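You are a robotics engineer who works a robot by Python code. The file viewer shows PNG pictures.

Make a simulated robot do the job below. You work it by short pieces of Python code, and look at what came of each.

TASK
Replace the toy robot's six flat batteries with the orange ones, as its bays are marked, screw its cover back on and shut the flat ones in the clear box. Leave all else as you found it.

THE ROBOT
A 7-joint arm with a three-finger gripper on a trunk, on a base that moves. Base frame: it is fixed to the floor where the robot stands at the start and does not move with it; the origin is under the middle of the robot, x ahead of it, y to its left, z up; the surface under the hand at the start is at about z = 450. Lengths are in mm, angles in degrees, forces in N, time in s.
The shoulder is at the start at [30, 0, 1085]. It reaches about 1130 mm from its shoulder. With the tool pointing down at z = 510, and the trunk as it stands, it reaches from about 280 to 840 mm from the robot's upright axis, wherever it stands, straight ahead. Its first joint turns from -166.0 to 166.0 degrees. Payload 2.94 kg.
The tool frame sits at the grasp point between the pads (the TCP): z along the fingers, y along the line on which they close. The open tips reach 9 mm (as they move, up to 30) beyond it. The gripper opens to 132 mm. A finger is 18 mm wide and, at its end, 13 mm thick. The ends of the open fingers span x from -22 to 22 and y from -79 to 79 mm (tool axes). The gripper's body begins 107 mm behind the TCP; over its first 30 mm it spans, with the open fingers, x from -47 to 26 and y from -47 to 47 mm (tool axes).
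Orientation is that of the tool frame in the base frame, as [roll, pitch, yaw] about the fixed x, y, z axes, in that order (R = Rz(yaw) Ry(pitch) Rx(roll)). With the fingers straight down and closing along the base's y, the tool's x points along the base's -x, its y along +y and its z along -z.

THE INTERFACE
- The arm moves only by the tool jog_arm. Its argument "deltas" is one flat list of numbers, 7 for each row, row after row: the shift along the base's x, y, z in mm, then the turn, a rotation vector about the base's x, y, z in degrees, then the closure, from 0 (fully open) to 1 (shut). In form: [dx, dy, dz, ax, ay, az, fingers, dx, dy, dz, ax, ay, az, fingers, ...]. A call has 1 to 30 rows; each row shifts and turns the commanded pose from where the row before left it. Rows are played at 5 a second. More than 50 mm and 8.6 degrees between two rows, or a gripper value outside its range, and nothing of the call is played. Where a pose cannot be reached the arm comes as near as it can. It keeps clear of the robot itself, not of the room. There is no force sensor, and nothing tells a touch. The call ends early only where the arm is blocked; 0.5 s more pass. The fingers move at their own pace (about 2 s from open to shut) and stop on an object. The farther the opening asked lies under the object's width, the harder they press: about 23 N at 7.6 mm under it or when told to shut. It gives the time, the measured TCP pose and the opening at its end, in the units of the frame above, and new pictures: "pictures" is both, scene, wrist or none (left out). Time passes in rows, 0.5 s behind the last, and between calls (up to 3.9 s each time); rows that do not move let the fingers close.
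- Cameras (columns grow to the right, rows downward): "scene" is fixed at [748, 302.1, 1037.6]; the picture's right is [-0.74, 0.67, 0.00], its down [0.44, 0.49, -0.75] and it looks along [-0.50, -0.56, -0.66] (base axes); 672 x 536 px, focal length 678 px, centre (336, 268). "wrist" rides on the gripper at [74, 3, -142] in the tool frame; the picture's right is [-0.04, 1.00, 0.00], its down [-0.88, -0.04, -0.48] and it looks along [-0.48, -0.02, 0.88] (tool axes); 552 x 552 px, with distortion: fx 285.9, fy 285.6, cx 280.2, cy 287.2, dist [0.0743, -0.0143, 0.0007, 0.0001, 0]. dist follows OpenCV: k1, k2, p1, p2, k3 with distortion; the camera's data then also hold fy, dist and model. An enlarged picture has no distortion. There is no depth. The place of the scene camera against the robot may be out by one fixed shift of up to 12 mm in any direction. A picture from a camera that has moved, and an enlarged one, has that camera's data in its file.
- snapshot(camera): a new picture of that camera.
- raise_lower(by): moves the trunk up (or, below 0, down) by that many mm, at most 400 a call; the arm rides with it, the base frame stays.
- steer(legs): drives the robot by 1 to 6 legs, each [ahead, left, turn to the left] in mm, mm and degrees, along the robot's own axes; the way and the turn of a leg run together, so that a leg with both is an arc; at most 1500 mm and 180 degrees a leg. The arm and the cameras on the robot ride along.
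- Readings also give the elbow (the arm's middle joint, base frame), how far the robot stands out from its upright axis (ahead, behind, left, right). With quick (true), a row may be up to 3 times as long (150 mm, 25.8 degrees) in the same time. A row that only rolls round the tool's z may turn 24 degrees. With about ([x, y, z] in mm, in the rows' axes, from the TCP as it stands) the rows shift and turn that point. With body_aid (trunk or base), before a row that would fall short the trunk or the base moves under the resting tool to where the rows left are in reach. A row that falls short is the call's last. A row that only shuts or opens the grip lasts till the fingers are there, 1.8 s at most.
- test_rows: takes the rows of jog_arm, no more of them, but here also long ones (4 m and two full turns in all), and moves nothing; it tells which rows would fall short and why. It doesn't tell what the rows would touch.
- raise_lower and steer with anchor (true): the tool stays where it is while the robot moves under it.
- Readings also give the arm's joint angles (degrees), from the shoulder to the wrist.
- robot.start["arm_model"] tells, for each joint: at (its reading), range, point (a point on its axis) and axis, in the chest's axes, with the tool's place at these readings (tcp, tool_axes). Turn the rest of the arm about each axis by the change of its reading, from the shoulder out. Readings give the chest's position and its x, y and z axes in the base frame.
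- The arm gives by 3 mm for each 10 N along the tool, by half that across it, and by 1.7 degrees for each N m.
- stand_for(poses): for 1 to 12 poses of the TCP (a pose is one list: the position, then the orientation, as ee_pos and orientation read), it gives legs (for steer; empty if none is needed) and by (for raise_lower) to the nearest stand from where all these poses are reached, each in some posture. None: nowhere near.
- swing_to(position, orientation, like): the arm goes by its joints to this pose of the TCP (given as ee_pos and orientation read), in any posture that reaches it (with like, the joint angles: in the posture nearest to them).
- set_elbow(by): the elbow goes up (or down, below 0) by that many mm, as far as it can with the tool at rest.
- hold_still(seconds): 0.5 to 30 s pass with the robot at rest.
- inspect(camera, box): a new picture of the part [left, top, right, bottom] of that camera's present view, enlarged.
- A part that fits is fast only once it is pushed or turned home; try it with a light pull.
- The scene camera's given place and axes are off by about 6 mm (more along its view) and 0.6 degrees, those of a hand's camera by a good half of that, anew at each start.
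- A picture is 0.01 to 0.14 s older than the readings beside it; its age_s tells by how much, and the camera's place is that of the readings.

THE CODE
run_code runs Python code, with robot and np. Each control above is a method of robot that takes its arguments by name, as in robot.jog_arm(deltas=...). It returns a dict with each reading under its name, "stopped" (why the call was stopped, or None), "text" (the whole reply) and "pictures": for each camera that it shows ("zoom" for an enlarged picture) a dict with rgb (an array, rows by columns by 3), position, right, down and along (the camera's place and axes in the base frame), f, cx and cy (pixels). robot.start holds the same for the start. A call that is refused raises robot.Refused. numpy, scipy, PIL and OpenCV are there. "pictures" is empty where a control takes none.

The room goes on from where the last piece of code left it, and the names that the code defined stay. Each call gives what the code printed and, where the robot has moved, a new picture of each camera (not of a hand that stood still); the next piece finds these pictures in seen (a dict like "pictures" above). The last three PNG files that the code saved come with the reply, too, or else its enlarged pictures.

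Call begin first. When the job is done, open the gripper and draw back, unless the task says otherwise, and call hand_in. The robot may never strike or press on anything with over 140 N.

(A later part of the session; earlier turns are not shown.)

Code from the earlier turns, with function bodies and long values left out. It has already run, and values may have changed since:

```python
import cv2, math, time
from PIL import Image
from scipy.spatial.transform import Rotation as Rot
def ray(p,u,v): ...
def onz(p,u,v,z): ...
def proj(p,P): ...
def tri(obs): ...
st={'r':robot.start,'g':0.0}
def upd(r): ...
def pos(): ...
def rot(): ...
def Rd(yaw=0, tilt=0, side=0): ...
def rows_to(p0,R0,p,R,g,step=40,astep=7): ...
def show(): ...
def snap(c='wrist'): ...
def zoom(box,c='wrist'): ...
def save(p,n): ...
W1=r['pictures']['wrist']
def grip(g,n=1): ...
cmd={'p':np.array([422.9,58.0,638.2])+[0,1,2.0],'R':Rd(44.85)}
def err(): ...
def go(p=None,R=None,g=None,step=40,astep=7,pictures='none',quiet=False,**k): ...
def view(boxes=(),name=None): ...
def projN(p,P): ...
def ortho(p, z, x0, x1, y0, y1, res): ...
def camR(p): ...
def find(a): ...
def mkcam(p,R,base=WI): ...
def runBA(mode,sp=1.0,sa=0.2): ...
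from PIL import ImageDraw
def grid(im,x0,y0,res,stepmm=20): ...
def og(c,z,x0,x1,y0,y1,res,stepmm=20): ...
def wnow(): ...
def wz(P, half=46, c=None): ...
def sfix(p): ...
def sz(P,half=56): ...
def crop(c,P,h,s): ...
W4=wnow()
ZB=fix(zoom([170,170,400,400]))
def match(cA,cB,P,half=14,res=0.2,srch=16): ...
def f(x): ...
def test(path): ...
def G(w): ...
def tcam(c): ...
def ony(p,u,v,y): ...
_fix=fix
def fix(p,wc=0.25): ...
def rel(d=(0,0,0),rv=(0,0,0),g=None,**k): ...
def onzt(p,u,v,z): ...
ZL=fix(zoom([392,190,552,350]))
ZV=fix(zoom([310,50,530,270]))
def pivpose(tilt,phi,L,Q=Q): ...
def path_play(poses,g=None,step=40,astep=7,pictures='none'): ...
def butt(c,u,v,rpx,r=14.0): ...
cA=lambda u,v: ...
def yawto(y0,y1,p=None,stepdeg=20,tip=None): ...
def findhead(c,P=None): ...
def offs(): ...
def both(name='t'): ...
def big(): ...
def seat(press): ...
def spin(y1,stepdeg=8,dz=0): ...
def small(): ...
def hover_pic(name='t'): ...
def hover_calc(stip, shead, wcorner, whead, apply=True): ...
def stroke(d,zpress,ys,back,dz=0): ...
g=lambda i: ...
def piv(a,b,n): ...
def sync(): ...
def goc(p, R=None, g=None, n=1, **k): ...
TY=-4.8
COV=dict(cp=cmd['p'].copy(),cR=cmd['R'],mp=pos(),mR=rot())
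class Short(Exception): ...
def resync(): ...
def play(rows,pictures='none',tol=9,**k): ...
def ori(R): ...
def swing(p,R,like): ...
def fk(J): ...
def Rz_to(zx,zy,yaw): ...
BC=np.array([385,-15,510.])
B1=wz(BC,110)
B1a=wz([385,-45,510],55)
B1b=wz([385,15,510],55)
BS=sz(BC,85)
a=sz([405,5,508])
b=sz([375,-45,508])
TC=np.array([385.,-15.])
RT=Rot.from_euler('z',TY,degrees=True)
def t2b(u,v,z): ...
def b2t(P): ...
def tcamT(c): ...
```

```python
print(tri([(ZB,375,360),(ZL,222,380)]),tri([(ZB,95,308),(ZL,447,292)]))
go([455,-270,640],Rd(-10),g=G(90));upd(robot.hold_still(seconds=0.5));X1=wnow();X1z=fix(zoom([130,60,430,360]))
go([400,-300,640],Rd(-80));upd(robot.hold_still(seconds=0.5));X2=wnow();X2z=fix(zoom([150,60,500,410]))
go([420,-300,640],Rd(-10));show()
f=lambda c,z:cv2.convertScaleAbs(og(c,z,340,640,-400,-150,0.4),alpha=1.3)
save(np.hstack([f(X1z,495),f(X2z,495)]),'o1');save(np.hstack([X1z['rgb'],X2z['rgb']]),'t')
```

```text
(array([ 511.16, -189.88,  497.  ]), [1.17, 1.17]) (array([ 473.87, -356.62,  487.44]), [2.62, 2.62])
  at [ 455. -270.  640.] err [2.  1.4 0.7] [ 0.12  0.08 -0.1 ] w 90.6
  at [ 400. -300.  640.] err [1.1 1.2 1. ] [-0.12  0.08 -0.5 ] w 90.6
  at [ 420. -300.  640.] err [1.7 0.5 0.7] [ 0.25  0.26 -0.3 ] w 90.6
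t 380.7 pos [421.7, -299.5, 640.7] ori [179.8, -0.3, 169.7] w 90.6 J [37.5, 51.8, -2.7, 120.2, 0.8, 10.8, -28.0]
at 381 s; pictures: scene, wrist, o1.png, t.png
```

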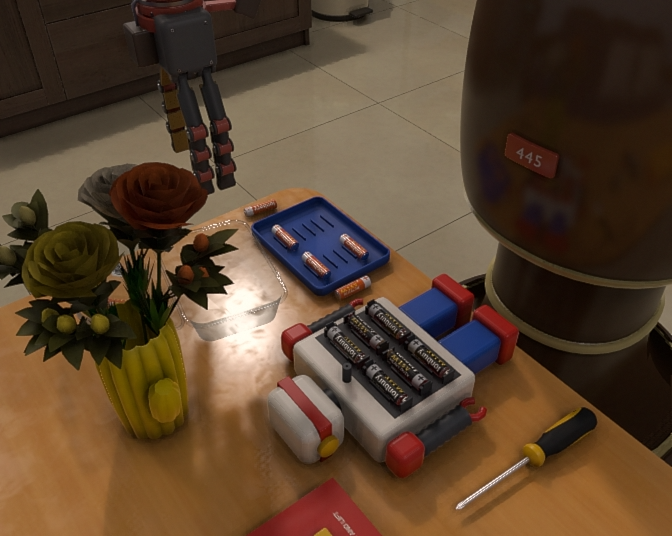

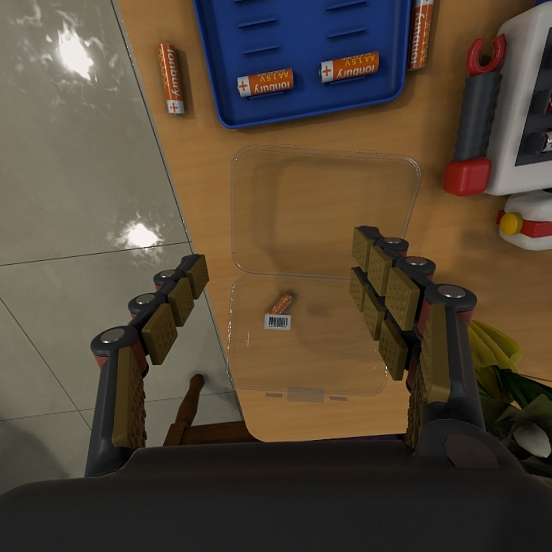

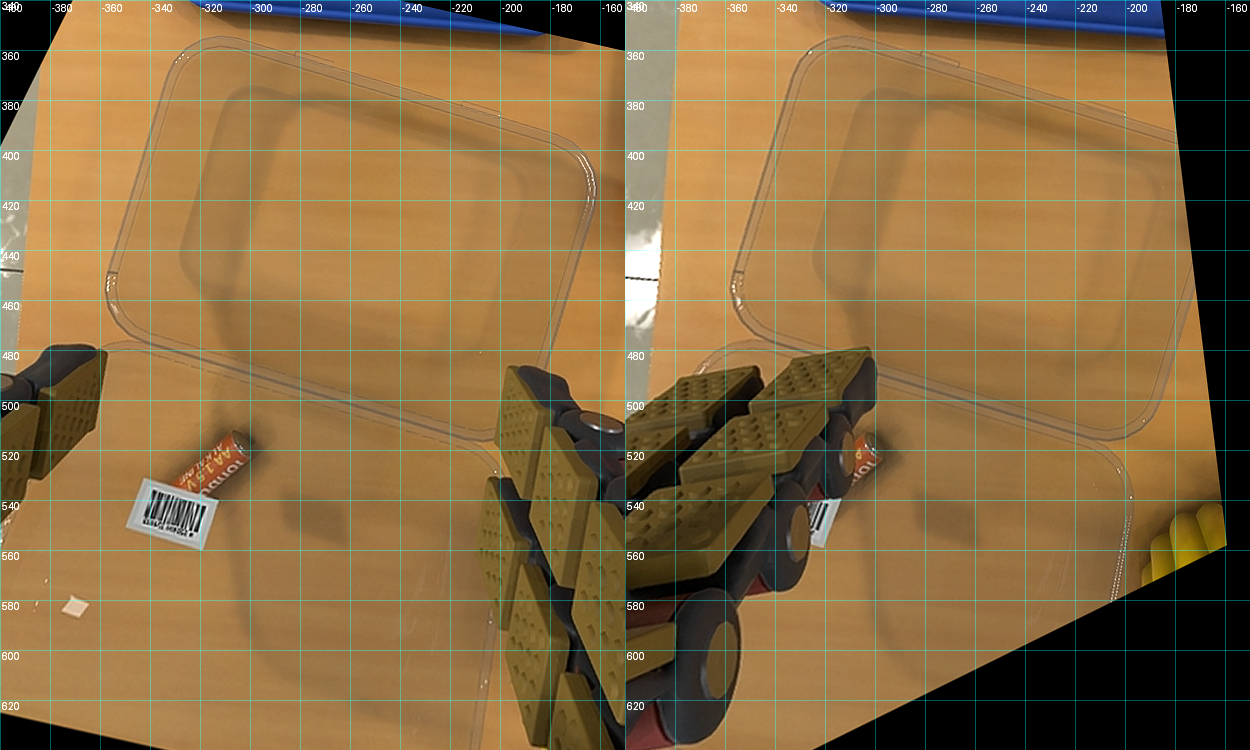

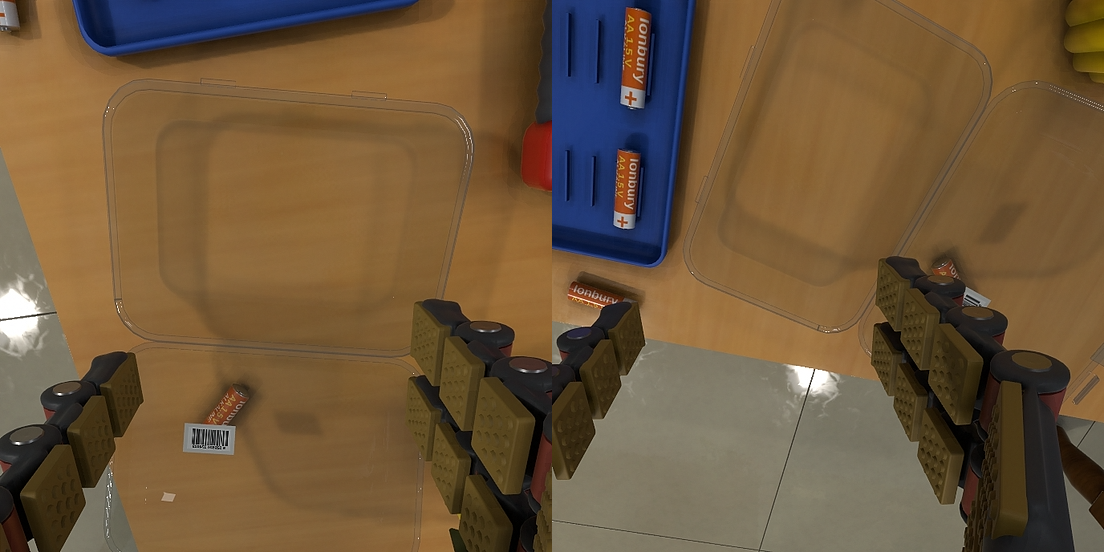

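```python
ZAX=506.3
def bay(r,c): return t2b([-27.2,2.0,31.3][r],[-35.2,34.3][c],ZAX)
BOXC=np.array([435.5,-259.5,0]);RB=Rot.from_euler('z',-16.3,degrees=True)
def box(u,v,z): return BOXC+RB.apply([u,v,z])
def tv(z,name='t',box_=(215,185,345,315),outline=True,half=(40,32),res=0.125,gain=1.5):
    c=fix(zoom(box_));T=tcam(c);zt=c['tp'][2]-z;st['tv']=(c,zt)
    xs=np.arange(half[0],-half[0],-res);ys=np.arange(-half[1],half[1],res)
    X,Y=np.meshgrid(xs,ys,indexing='ij');uv=projN(T,np.stack([X,Y,np.full_like(X,zt)],-1)).astype(np.float32)
    im=cv2.convertScaleAbs(cv2.remap(c['rgb'],uv[...,0],uv[...,1],cv2.INTER_CUBIC),alpha=gain)
    I=Image.fromarray(im);D=ImageDraw.Draw(I,'RGBA');P=lambda x,y:((y+half[1])/res,(half[0]-x)/res)
    for x in range(-half[0]//5*5,half[0]+1,5):
        D.line([P(x,-half[1]),P(x,-half[1]+1.5)],fill=(255,255,255,255));D.text((14,P(x,0)[1]-5),str(x),fill=(255,255,255,255))
    for y in range(-half[1]//5*5,half[1]+1,5):
        D.line([P(half[0],y),P(half[0]-1.5,y)],fill=(255,255,255,255));D.text((P(0,y)[0]-5,14),str(y),fill=(255,255,255,255))
    if outline:
        D.line([P(25.2,-7.2),P(25.2,7.2),P(-25.2,7.2),P(-25.2,-7.2),P(25.2,-7.2)],fill=(0,255,255,200));D.line([P(half[0],0),P(-half[0],0)],fill=(0,255,0,130))
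    print('  tv: tcp',c['tp'],'plane at tool z',round(zt,1),'w',st['r']['grip_width'])
    if name: I.save(name+'.png')
    return np.array(I)
def tmove(dx=0,dy=0,dz=0,dyaw=0,**k):
    # dx, dy along the tool's axes, dz up
    d=cmd['R'].apply([dx,dy,0]);return rel([d[0],d[1],dz],[0,0,dyaw],**k)
p=bay(0,1);go([400,-100,620],Rd(-50),g=G(17.5));go([p[0],p[1],590],Rd(TY-90));goc([p[0],p[1],547],step=12);upd(robot.hold_still(seconds=0.7));show()
tv(ZAX);save(sz(p+[0,0,5]),'s')
```

```text
at [ 400. -100.  620.] err [-0.   2.  -0.4] [-0.01 -0.14 -0.3 ] w 17.8
  at [360.77  21.46 590.  ] err [2.53 3.14 0.9 ] [-0.08  0.21 -0.4 ] w 17.8
  goc [360.77  21.46 547.  ] read-tgt [-0.67 -0.56 -1.5 ] rot err [-0.18  0.22 -0.4 ] w 17.8
t 387.8 pos [360.3, 20.9, 545.5] ori [-179.8, 0.2, 84.8] w 17.8 J [-3.7, 15.8, 67.5, 96.8, 53.2, -0.1, 45.8]
  tv: tcp [360.26  21.01 546.57] plane at tool z 40.3 w 17.8
at 388 s; pictures: scene, wrist, t.png, s.png
```

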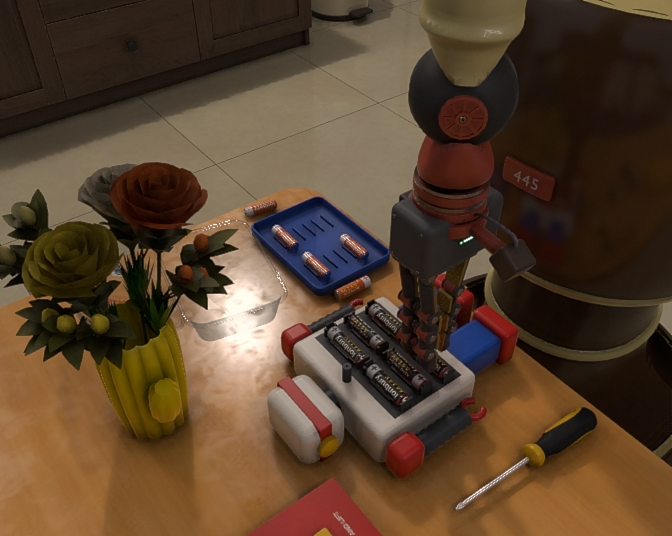

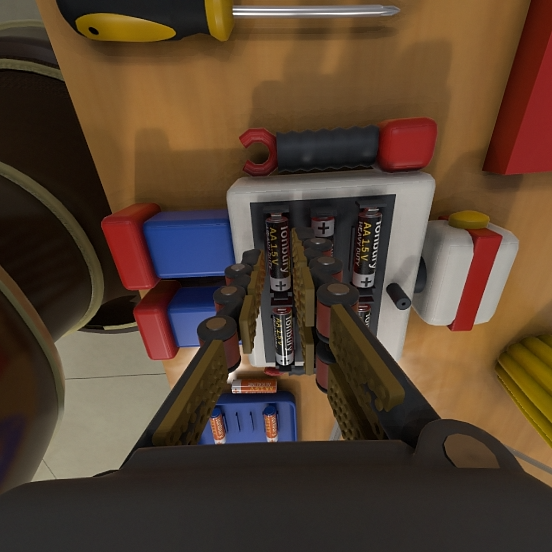

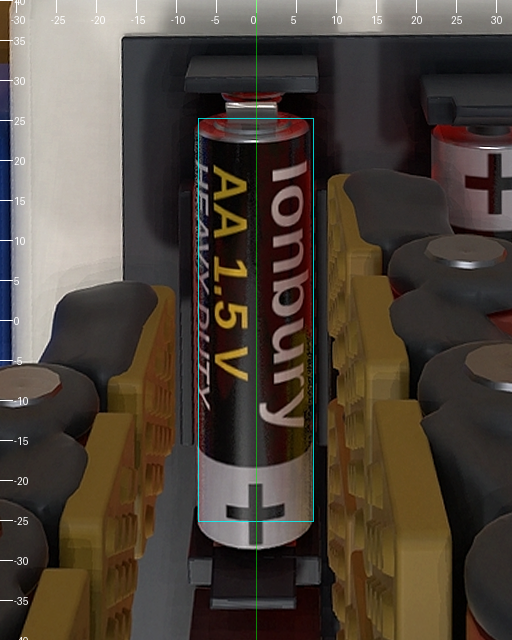

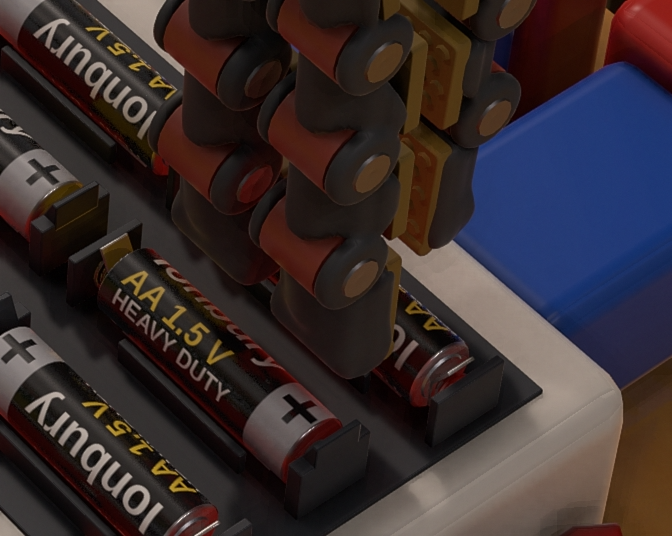

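```python
tmove(0,-0.9,-14.5,step=3);i1=tv(ZAX,None);s1=sz(p+[0,0,5])
print(grip(1.0,3));i2=tv(ZAX,None)
tmove(0,0,6,step=2);s2=sz(p+[0,0,5]);i3=tv(ZAX+6,None)
save(np.hstack([i1,i2,i3]),'t');save(np.hstack([s1['rgb'],s2['rgb']]),'s')
```

```text
at [358.56  20.86 531.06] err [2.74 0.34 2.14] [-0.09  0.11 -0.4 ] w 17.8
  tv: tcp [359.68  21.46 533.2 ] plane at tool z 26.9 w 17.8
14.3
  tv: tcp [359.93  21.61 533.26] plane at tool z 27.0 w 14.3
  at [358.56  20.86 537.06] err [ 0.84  0.34 -0.06] [-0.02 -0.2  -0.4 ] w 14.3
  tv: tcp [359.93  21.23 538.18] plane at tool z 25.9 w 14.3
at 392 s; pictures: scene, wrist, t.png, s.png
```

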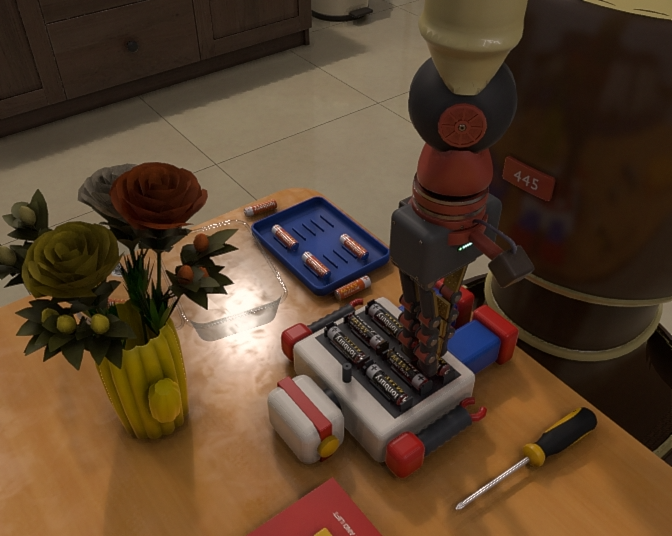

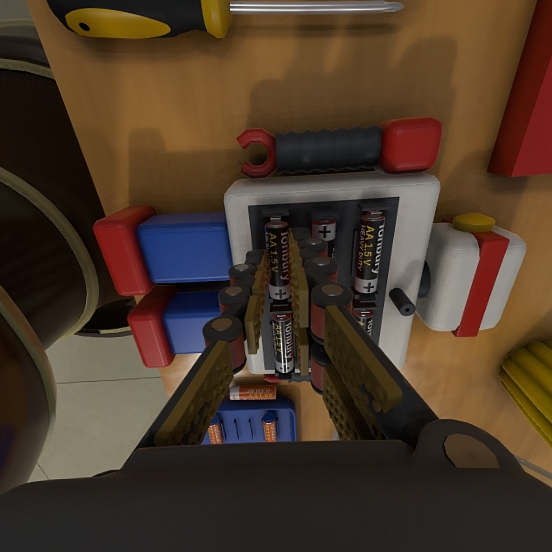

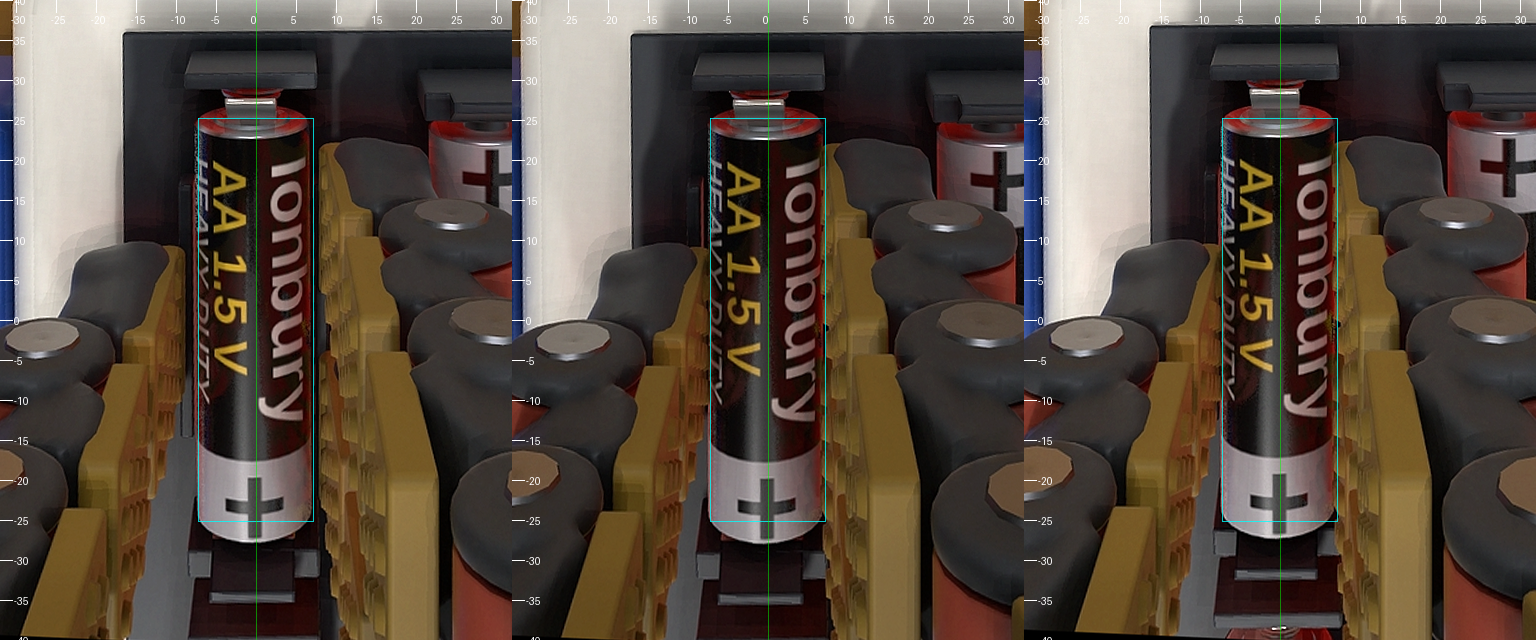

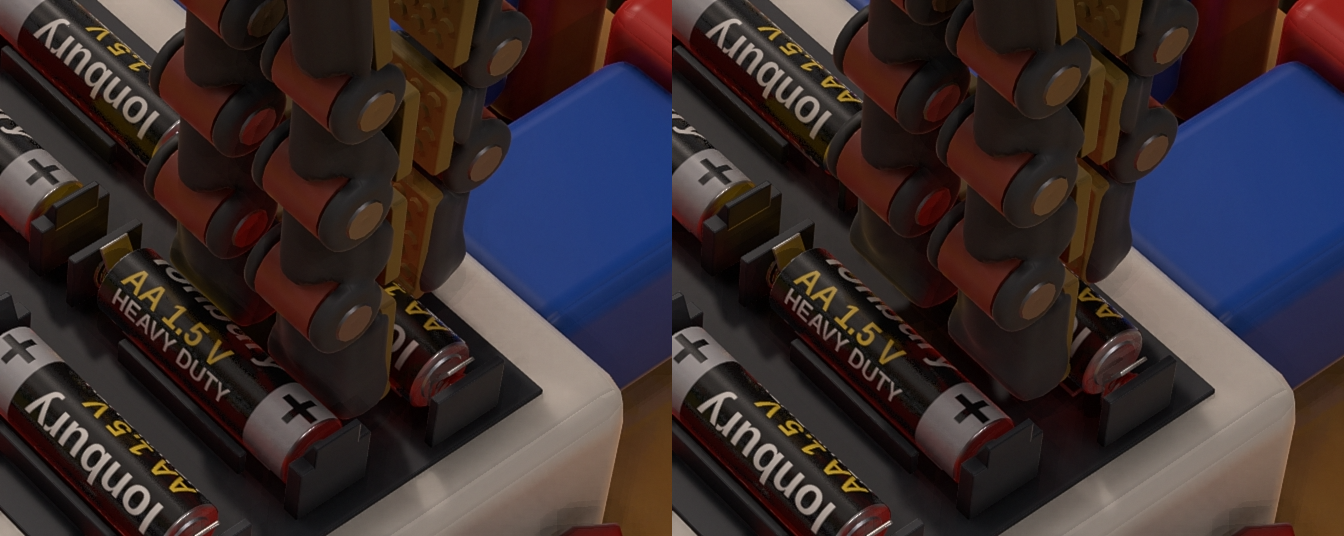

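```python
tmove(0,0,12,step=2);tmove(0,0,30,step=8);i=tv(st['r']['ee_pos'][2]-27,'t');save(cv2.convertScaleAbs(sz(p+[0,0,0])['rgb'],alpha=1.6),'s')
```

```text
at [358.56  20.86 549.06] err [1.74 0.54 0.44] [-0.02 -0.2  -0.4 ] w 14.3
  at [358.56  20.86 579.06] err [1.54 0.94 1.44] [-0.02 -0.2  -0.4 ] w 14.3
  tv: tcp [360.29  21.49 580.17] plane at tool z 26.7 w 14.3
at 394 s; pictures: scene, wrist, t.png, s.png
```

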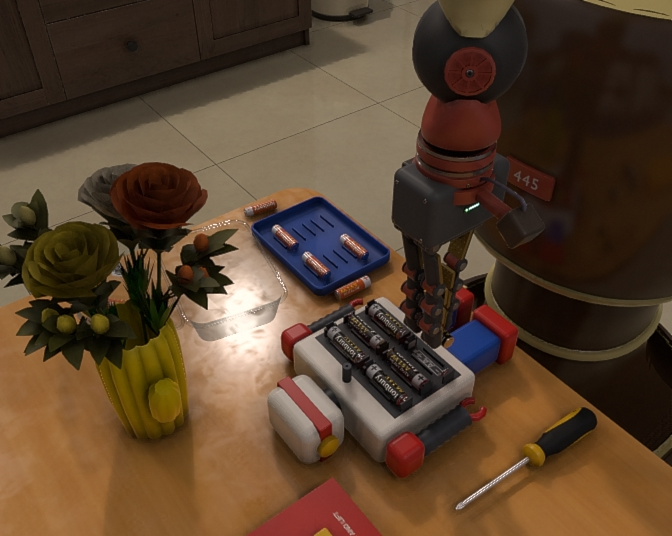

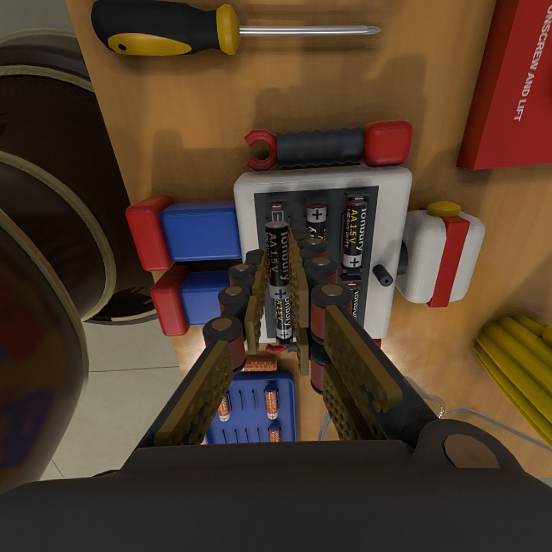

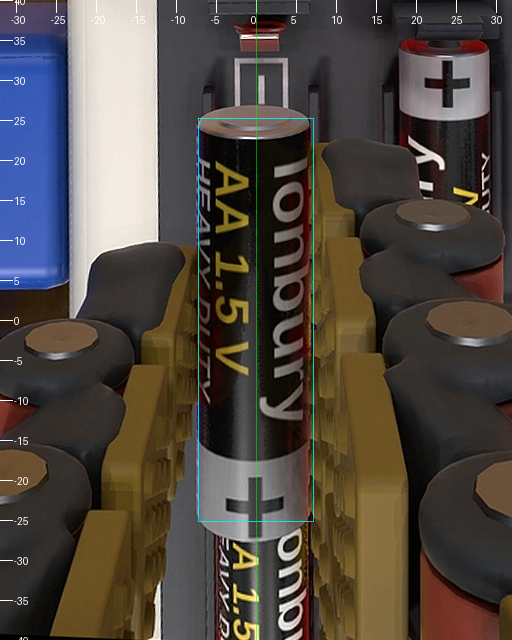

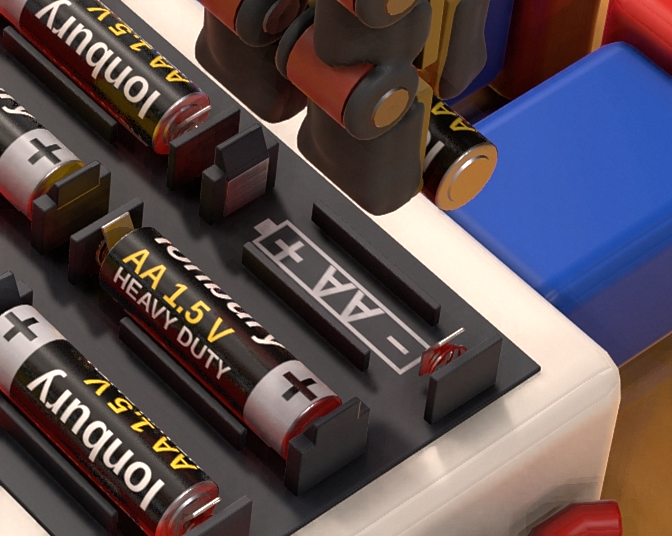

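```python
W1f=_fix(W1,0)
print('white bud',tri([(W4,335,433),(ZV,447,268),(W1f,350,409)]))
print('bud2',tri([(ZV,420,320),(W1f,325,398)]))
print('orange bud',tri([(ZV,338,290),(W1f,428,414)]))
for uv in [(525,283),(478,362),(500,322)]:
    for uv2 in [(299,392),(306,377),(322,368),(350,375),(375,378),(290,427)]:
        X,e=tri([(ZV,*uv),(W1f,*uv2)])
        if e[0]<4:print(uv,uv2,X,e)
SLOTS=[(-22,-45,0),(-22,-15,0),(-22,15,0),(-22,45,0),(27,-42,-90),(27,14,-90)]
def to_box(k,axz=26.7):
    u,v,a=SLOTS[k];q=box(u,v,0);R=Rd(-16.3+a)
    go([390,-120,600],Rd(-60),step=30,quiet=True);go([q[0],q[1],570],R,step=30,quiet=True);goc([q[0],q[1],510],step=15)
    rel([0,0,458.6+axz-pos()[2]],step=6);print(grip(G(19),3));rel([0,0,20],step=6,quiet=True);im=zoom([150,130,410,390])['rgb'];go([q[0],q[1],580],step=25,quiet=True);return im
save(to_box(0),'t')
```

```text
white bud (array([ 520.31, -195.8 ,  678.04]), [14.17, 6.61, 10.47])
bud2 (array([ 532.8 , -206.64,  657.85]), [0.5, 0.5])
orange bud (array([ 531.71, -109.23,  682.54]), [2.72, 2.72])
(525, 283) (299, 392) [ 503.35 -235.27  673.83] [0.55, 0.55]
(525, 283) (375, 378) [ 484.25 -164.62  681.51] [2.97, 2.97]
(478, 362) (322, 368) [ 504.55 -208.34  642.11] [0.12, 0.12]
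(500, 322) (306, 377) [ 504.64 -226.72  656.11] [1.43, 1.43]
(500, 322) (350, 375) [ 494.34 -183.54  664.41] [0.95, 0.95]
(500, 322) (375, 378) [ 490.34 -161.43  669.97] [1.12, 1.12]
  goc [ 401.75 -296.52  510.  ] read-tgt [1.95 0.22 0.7 ] rot err [ 0.06  0.19 -0.3 ] w 14.3
  at [ 400.84 -296.37  484.76] err [ 1.16  1.07 -1.06] [ 0.12  0.07 -0.5 ] w 14.3
19.3
at 406 s; pictures: scene, wrist, t.png
```

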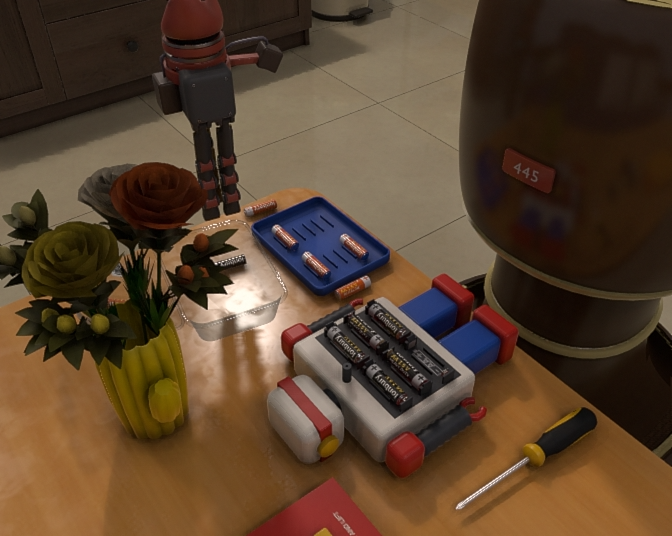

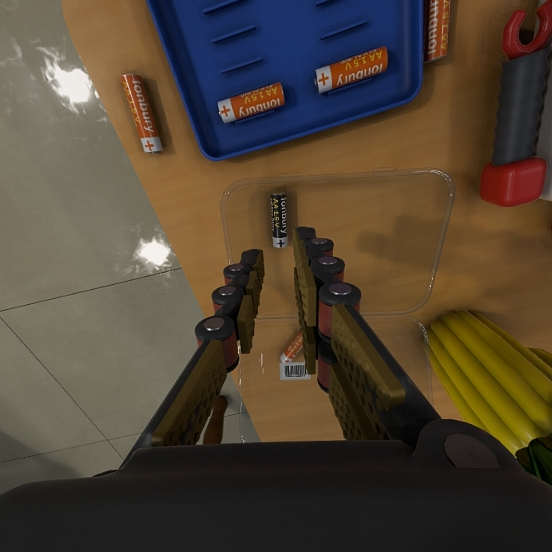

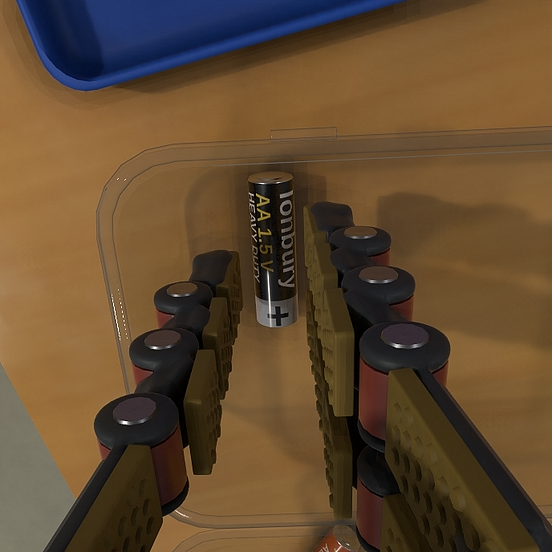

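```python
SLOTS=[(-22,-45,0,0),(-22,-15,0,0),(27,-42,-90,8),(27,22,-90,12),(-3,35,-90,8),(-30,38,-90,0)]
def to_box(k,axz=26.7):
    u,v,a,tl=SLOTS[k];q=box(u,v,458.8);R=Rot.from_rotvec(RB.apply([0,-1,0])*tl,degrees=True)*Rd(-16.3+a);q=q-R.apply([0,0,axz])
    go([390,-120,600],Rd(-70),step=30,quiet=True);go([q[0]-15,q[1],560],R,step=30,quiet=True);goc([q[0],q[1],510],step=15)
    rel([0,0,q[2]-pos()[2]],step=6);print(grip(G(19),3));rel([0,0,20],step=6,quiet=True);im=zoom([150,130,410,390])['rgb'];go([q[0]-20,q[1],570],step=25,quiet=True);return im
def hover_bay(r,c,yaw=TY-90,w=17.5,z=547):
    p=bay(r,c);go([395,-120,600],Rd(-70),g=G(w),quiet=True);go([p[0],p[1],590],Rd(yaw),quiet=True);goc([p[0],p[1],z],step=12);upd(robot.hold_still(seconds=0.7));print(st['r']['joint angles'])
def pull(dx,dy,dyaw=0,z=531.6):
    tmove(dx,dy,0,dyaw,quiet=True);tmove(0,0,z-pos()[2]-0.7,step=3);i1=tv(ZAX,None)
    w=grip(1.0,3);tmove(0,0,18,step=2,quiet=True);tmove(0,0,30,step=8);i2=tv(st['r']['ee_pos'][2]-27,None);print('held',st['r']['grip_width'])
    save(np.hstack([i1,i2]),'t0');return st['r']['grip_width']>12
hover_bay(0,0);tv(ZAX)
```

```text
goc [354.95 -47.8  547.  ] read-tgt [-0.75  0.4  -0.3 ] rot err [-0.12 -0.19 -0.2 ] w 17.6
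[8.2, 14.3, 73.5, 91.8, 44.3, -0.2, 42.5]
  tv: tcp [354.33 -46.41 547.23] plane at tool z 40.9 w 17.6
at 412 s; pictures: scene, wrist, t.png
```

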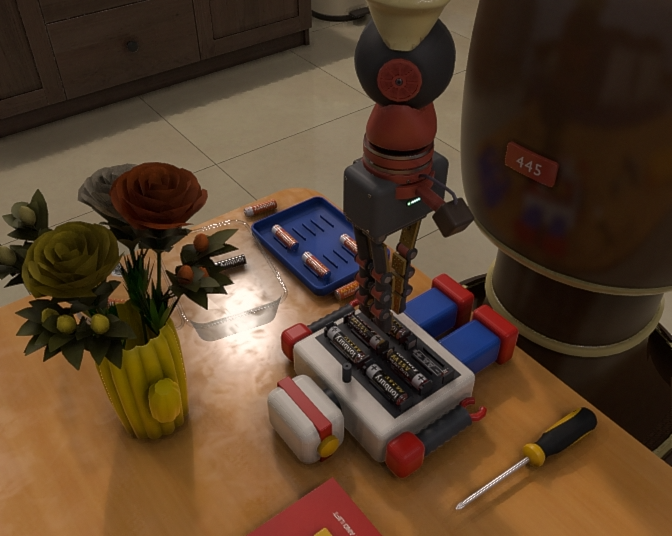

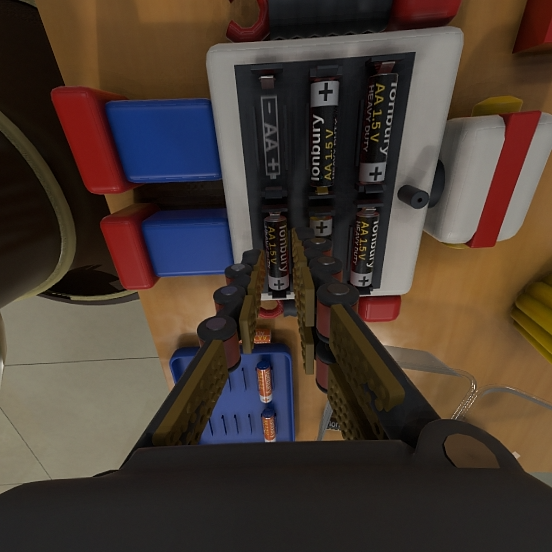

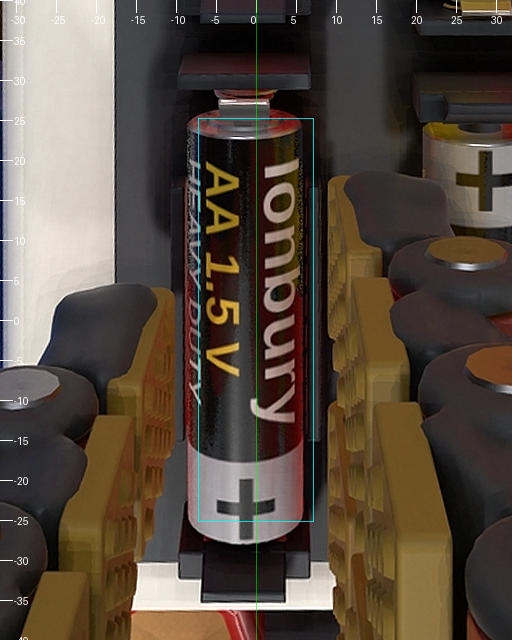

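```python
if pull(0,-2.0):
    save(to_box(1),'t1');hover_bay(2,1);tv(ZAX)
```

```text
at [350.6  -47.95 530.64] err [3.   1.55 2.46] [-0.33 -0.37 -0.3 ] w 18.3
  tv: tcp [354.67 -46.94 533.86] plane at tool z 27.6 w 18.3
  at [350.6  -47.95 578.64] err [1.1  0.75 0.66] [-0.01 -0.1  -0.3 ] w 14.5
  tv: tcp [350.88 -48.18 579.78] plane at tool z 27.5 w 14.5
held 14.5
  goc [ 410.17 -267.72  510.  ] read-tgt [ 1.33 -0.48  0.8 ] rot err [ 0.16 -0.15 -0.5 ] w 14.5
  at [ 408.63 -268.06  485.18] err [ 2.27  1.76 -0.38] [ 0.16 -0.15 -0.6 ] w 14.5
19.1
  goc [419.06  16.56 547.  ] read-tgt [ 1.24  0.24 -1.3 ] rot err [-0.22 -0.18 -0.4 ] w 16.9
[-2.4, 30.9, 52.5, 96.3, 47.3, -0.1, 50.2]
  tv: tcp [421.19  15.92 547.66] plane at tool z 41.4 w 16.9
at 437 s; pictures: scene, wrist, t0.png, t1.png, t.png
```

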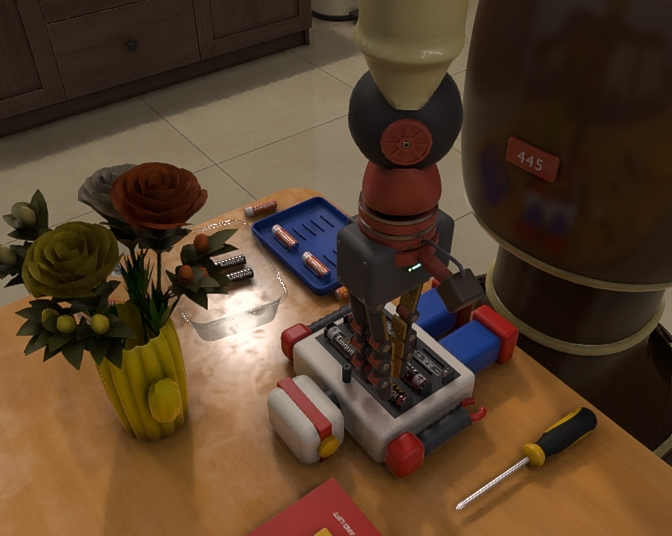

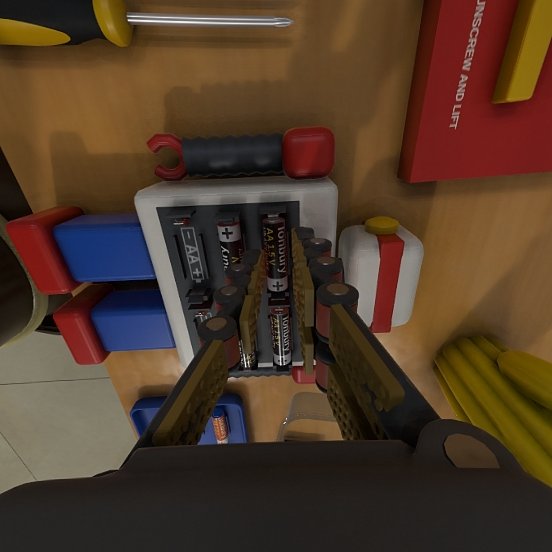

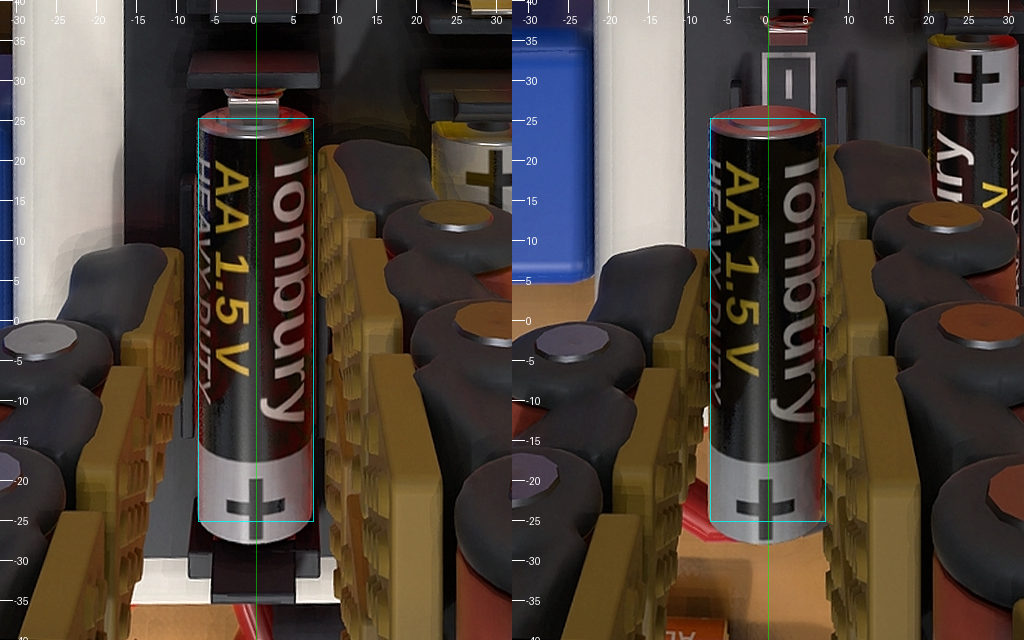

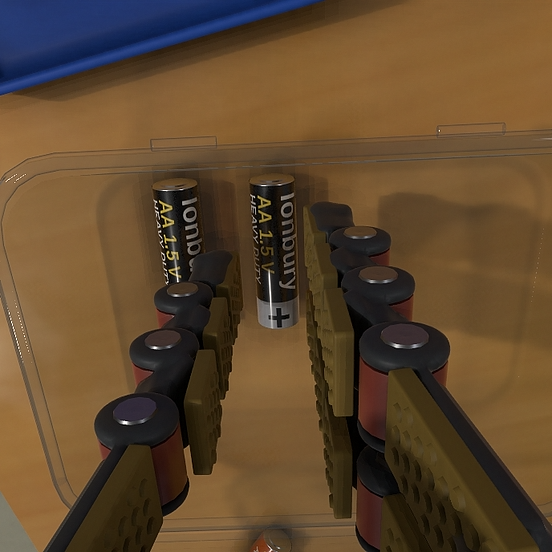

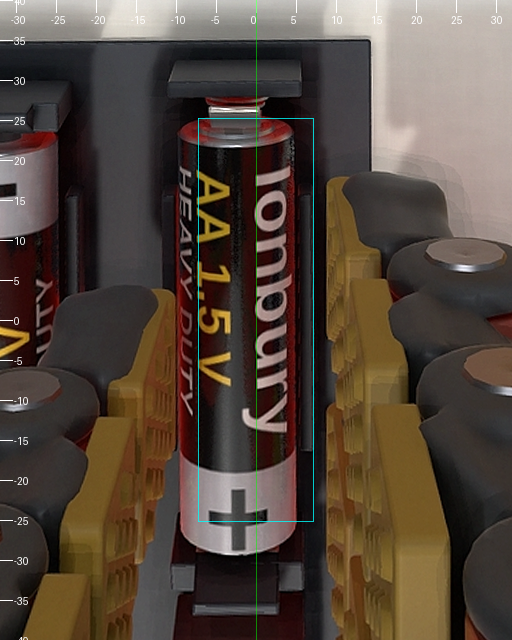

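```python
def band(z,xr):
    c=fix(zoom((215,185,345,315)));T=tcam(c);zt=c['tp'][2]-z
    xs=np.arange(xr[0],xr[1],0.25);ys=np.arange(-14,14,0.1);X,Y=np.meshgrid(xs,ys,indexing='ij')
    uv=projN(T,np.stack([X,Y,np.full_like(X,zt)],-1)).astype(np.float32);im=cv2.remap(c['rgb'],uv[...,0],uv[...,1],cv2.INTER_LINEAR).astype(float)
    pr=np.percentile(im[...,2],75,axis=0);pr=np.clip(pr,0,np.percentile(pr,75))
    sc=[pr[i:i+144].mean()-0.5*(pr[i-8:i].mean()+pr[i+144:i+152].mean()) for i in range(8,len(ys)-152)]
    i=int(np.argmax(sc))+8;return ys[i]+7.15,max(sc)
def centre(want,xr=(-24,-20.5),z=ZAX,n=3):
    for k in range(n):
        y,s=band(z,xr);print('   band y',round(y,2),round(s,1))
        if abs(y-want)<0.4 or abs(y)>4.5: break
        tmove(0,(y-want)*0.85,0,quiet=True)
    return y
tmove(-0.8,-2.0,0,quiet=True);centre(-0.3)
if pull(0,0):
    save(to_box(2),'t1');hover_bay(2,0);centre(-0.3);tv(ZAX)
```

```text
band y 0.15 43.0
   band y -0.55 46.5
  at [415.43  15.23 531.8 ] err [0.97 2.27 2.2 ] [-0.22 -0.18 -0.4 ] w 17.0
  tv: tcp [417.06  16.67 535.19] plane at tool z 28.9 w 17.0
  at [415.43  15.23 579.8 ] err [3.07 1.27 0.2 ] [-0.08  0.21 -0.3 ] w 14.5
  tv: tcp [416.45  15.49 580.17] plane at tool z 27.2 w 14.5
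held 14.5
  goc [ 446.06 -306.35  510.  ] read-tgt [ 0.44 -0.45  0.2 ] rot err [ 0.12  0.07 -0.5 ] w 14.5
  at [ 445.79 -307.18  484.8 ] err [ 2.61  1.88 -0.  ] [ 0.03  0.1  -0.5 ] w 14.5
19.2
  goc [413.24 -52.7  547.  ] read-tgt [-0.14  0.5  -1.6 ] rot err [ 0.01  0.1  -0.5 ] w 17.2
[7.9, 30.6, 55.6, 93.5, 41.4, 0.1, 45.9]
   band y -1.95 49.9
   band y -0.05 51.2
  tv: tcp [411.16 -53.38 546.31] plane at tool z 40.0 w 17.2
at 462 s; pictures: scene, wrist, t0.png, t1.png, t.png
```

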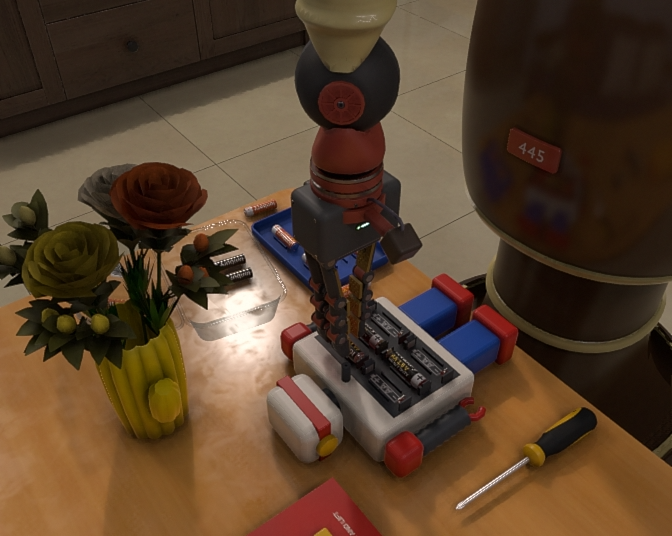

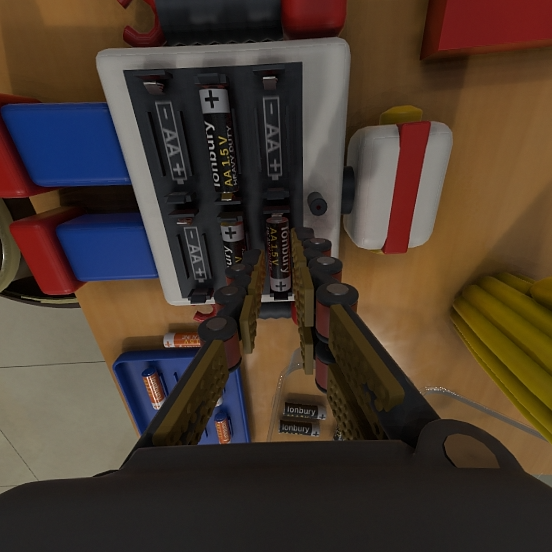

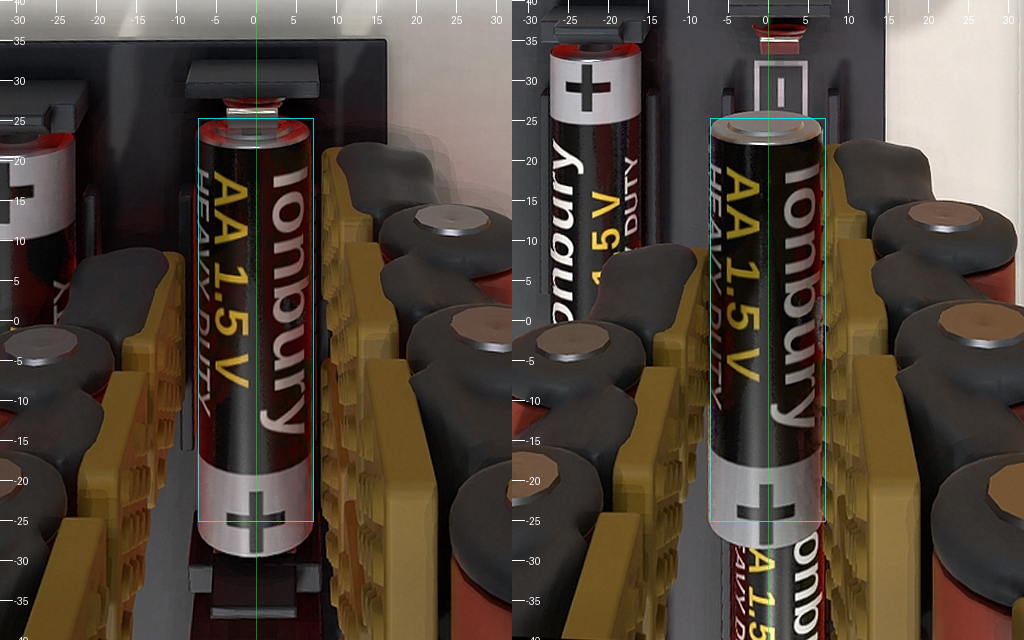

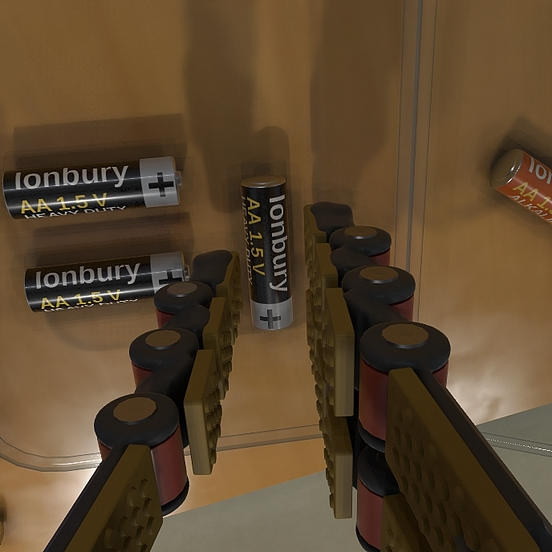

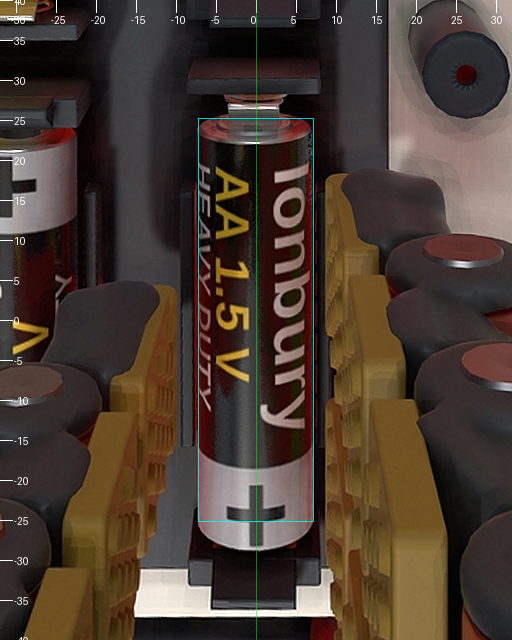

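```python
if pull(-0.5,0):
    save(to_box(3),'t1');hover_bay(1,1,w=18);centre(0,xr=(14,17.5));tv(ZAX)
```

```text
at [410.56 -55.07 531.6 ] err [1.44 2.87 3.2 ] [ 0.01  0.1  -0.5 ] w 17.2
  tv: tcp [411.62 -53.33 535.24] plane at tool z 28.9 w 17.2
  at [410.56 -55.07 579.6 ] err [ 1.84  2.97 -0.3 ] [ 0.02  0.2  -0.4 ] w 14.4
  tv: tcp [411.92 -53.28 580.49] plane at tool z 28.2 w 14.4
held 14.4
  goc [ 462.26 -244.4   510.  ] read-tgt [ 1.14  0.2  -1.2 ] rot err [-0.06 -0.19 -0.6 ] w 14.4
  at [ 460.71 -247.05  486.12] err [ 1.29  3.25 -1.02] [-0.06 -0.19 -0.6 ] w 14.1
19.4
  goc [389.86  19.01 547.  ] read-tgt [-1.16  0.69 -0.2 ] rot err [-0.09  0.11 -0.5 ] w 18.4
[-3.0, 23.8, 65.2, 90.9, 43.6, -0.1, 54.5]
   band y 0.25 49.4
  tv: tcp [388.63  17.56 547.12] plane at tool z 40.8 w 18.4
at 485 s; pictures: scene, wrist, t0.png, t1.png, t.png
```

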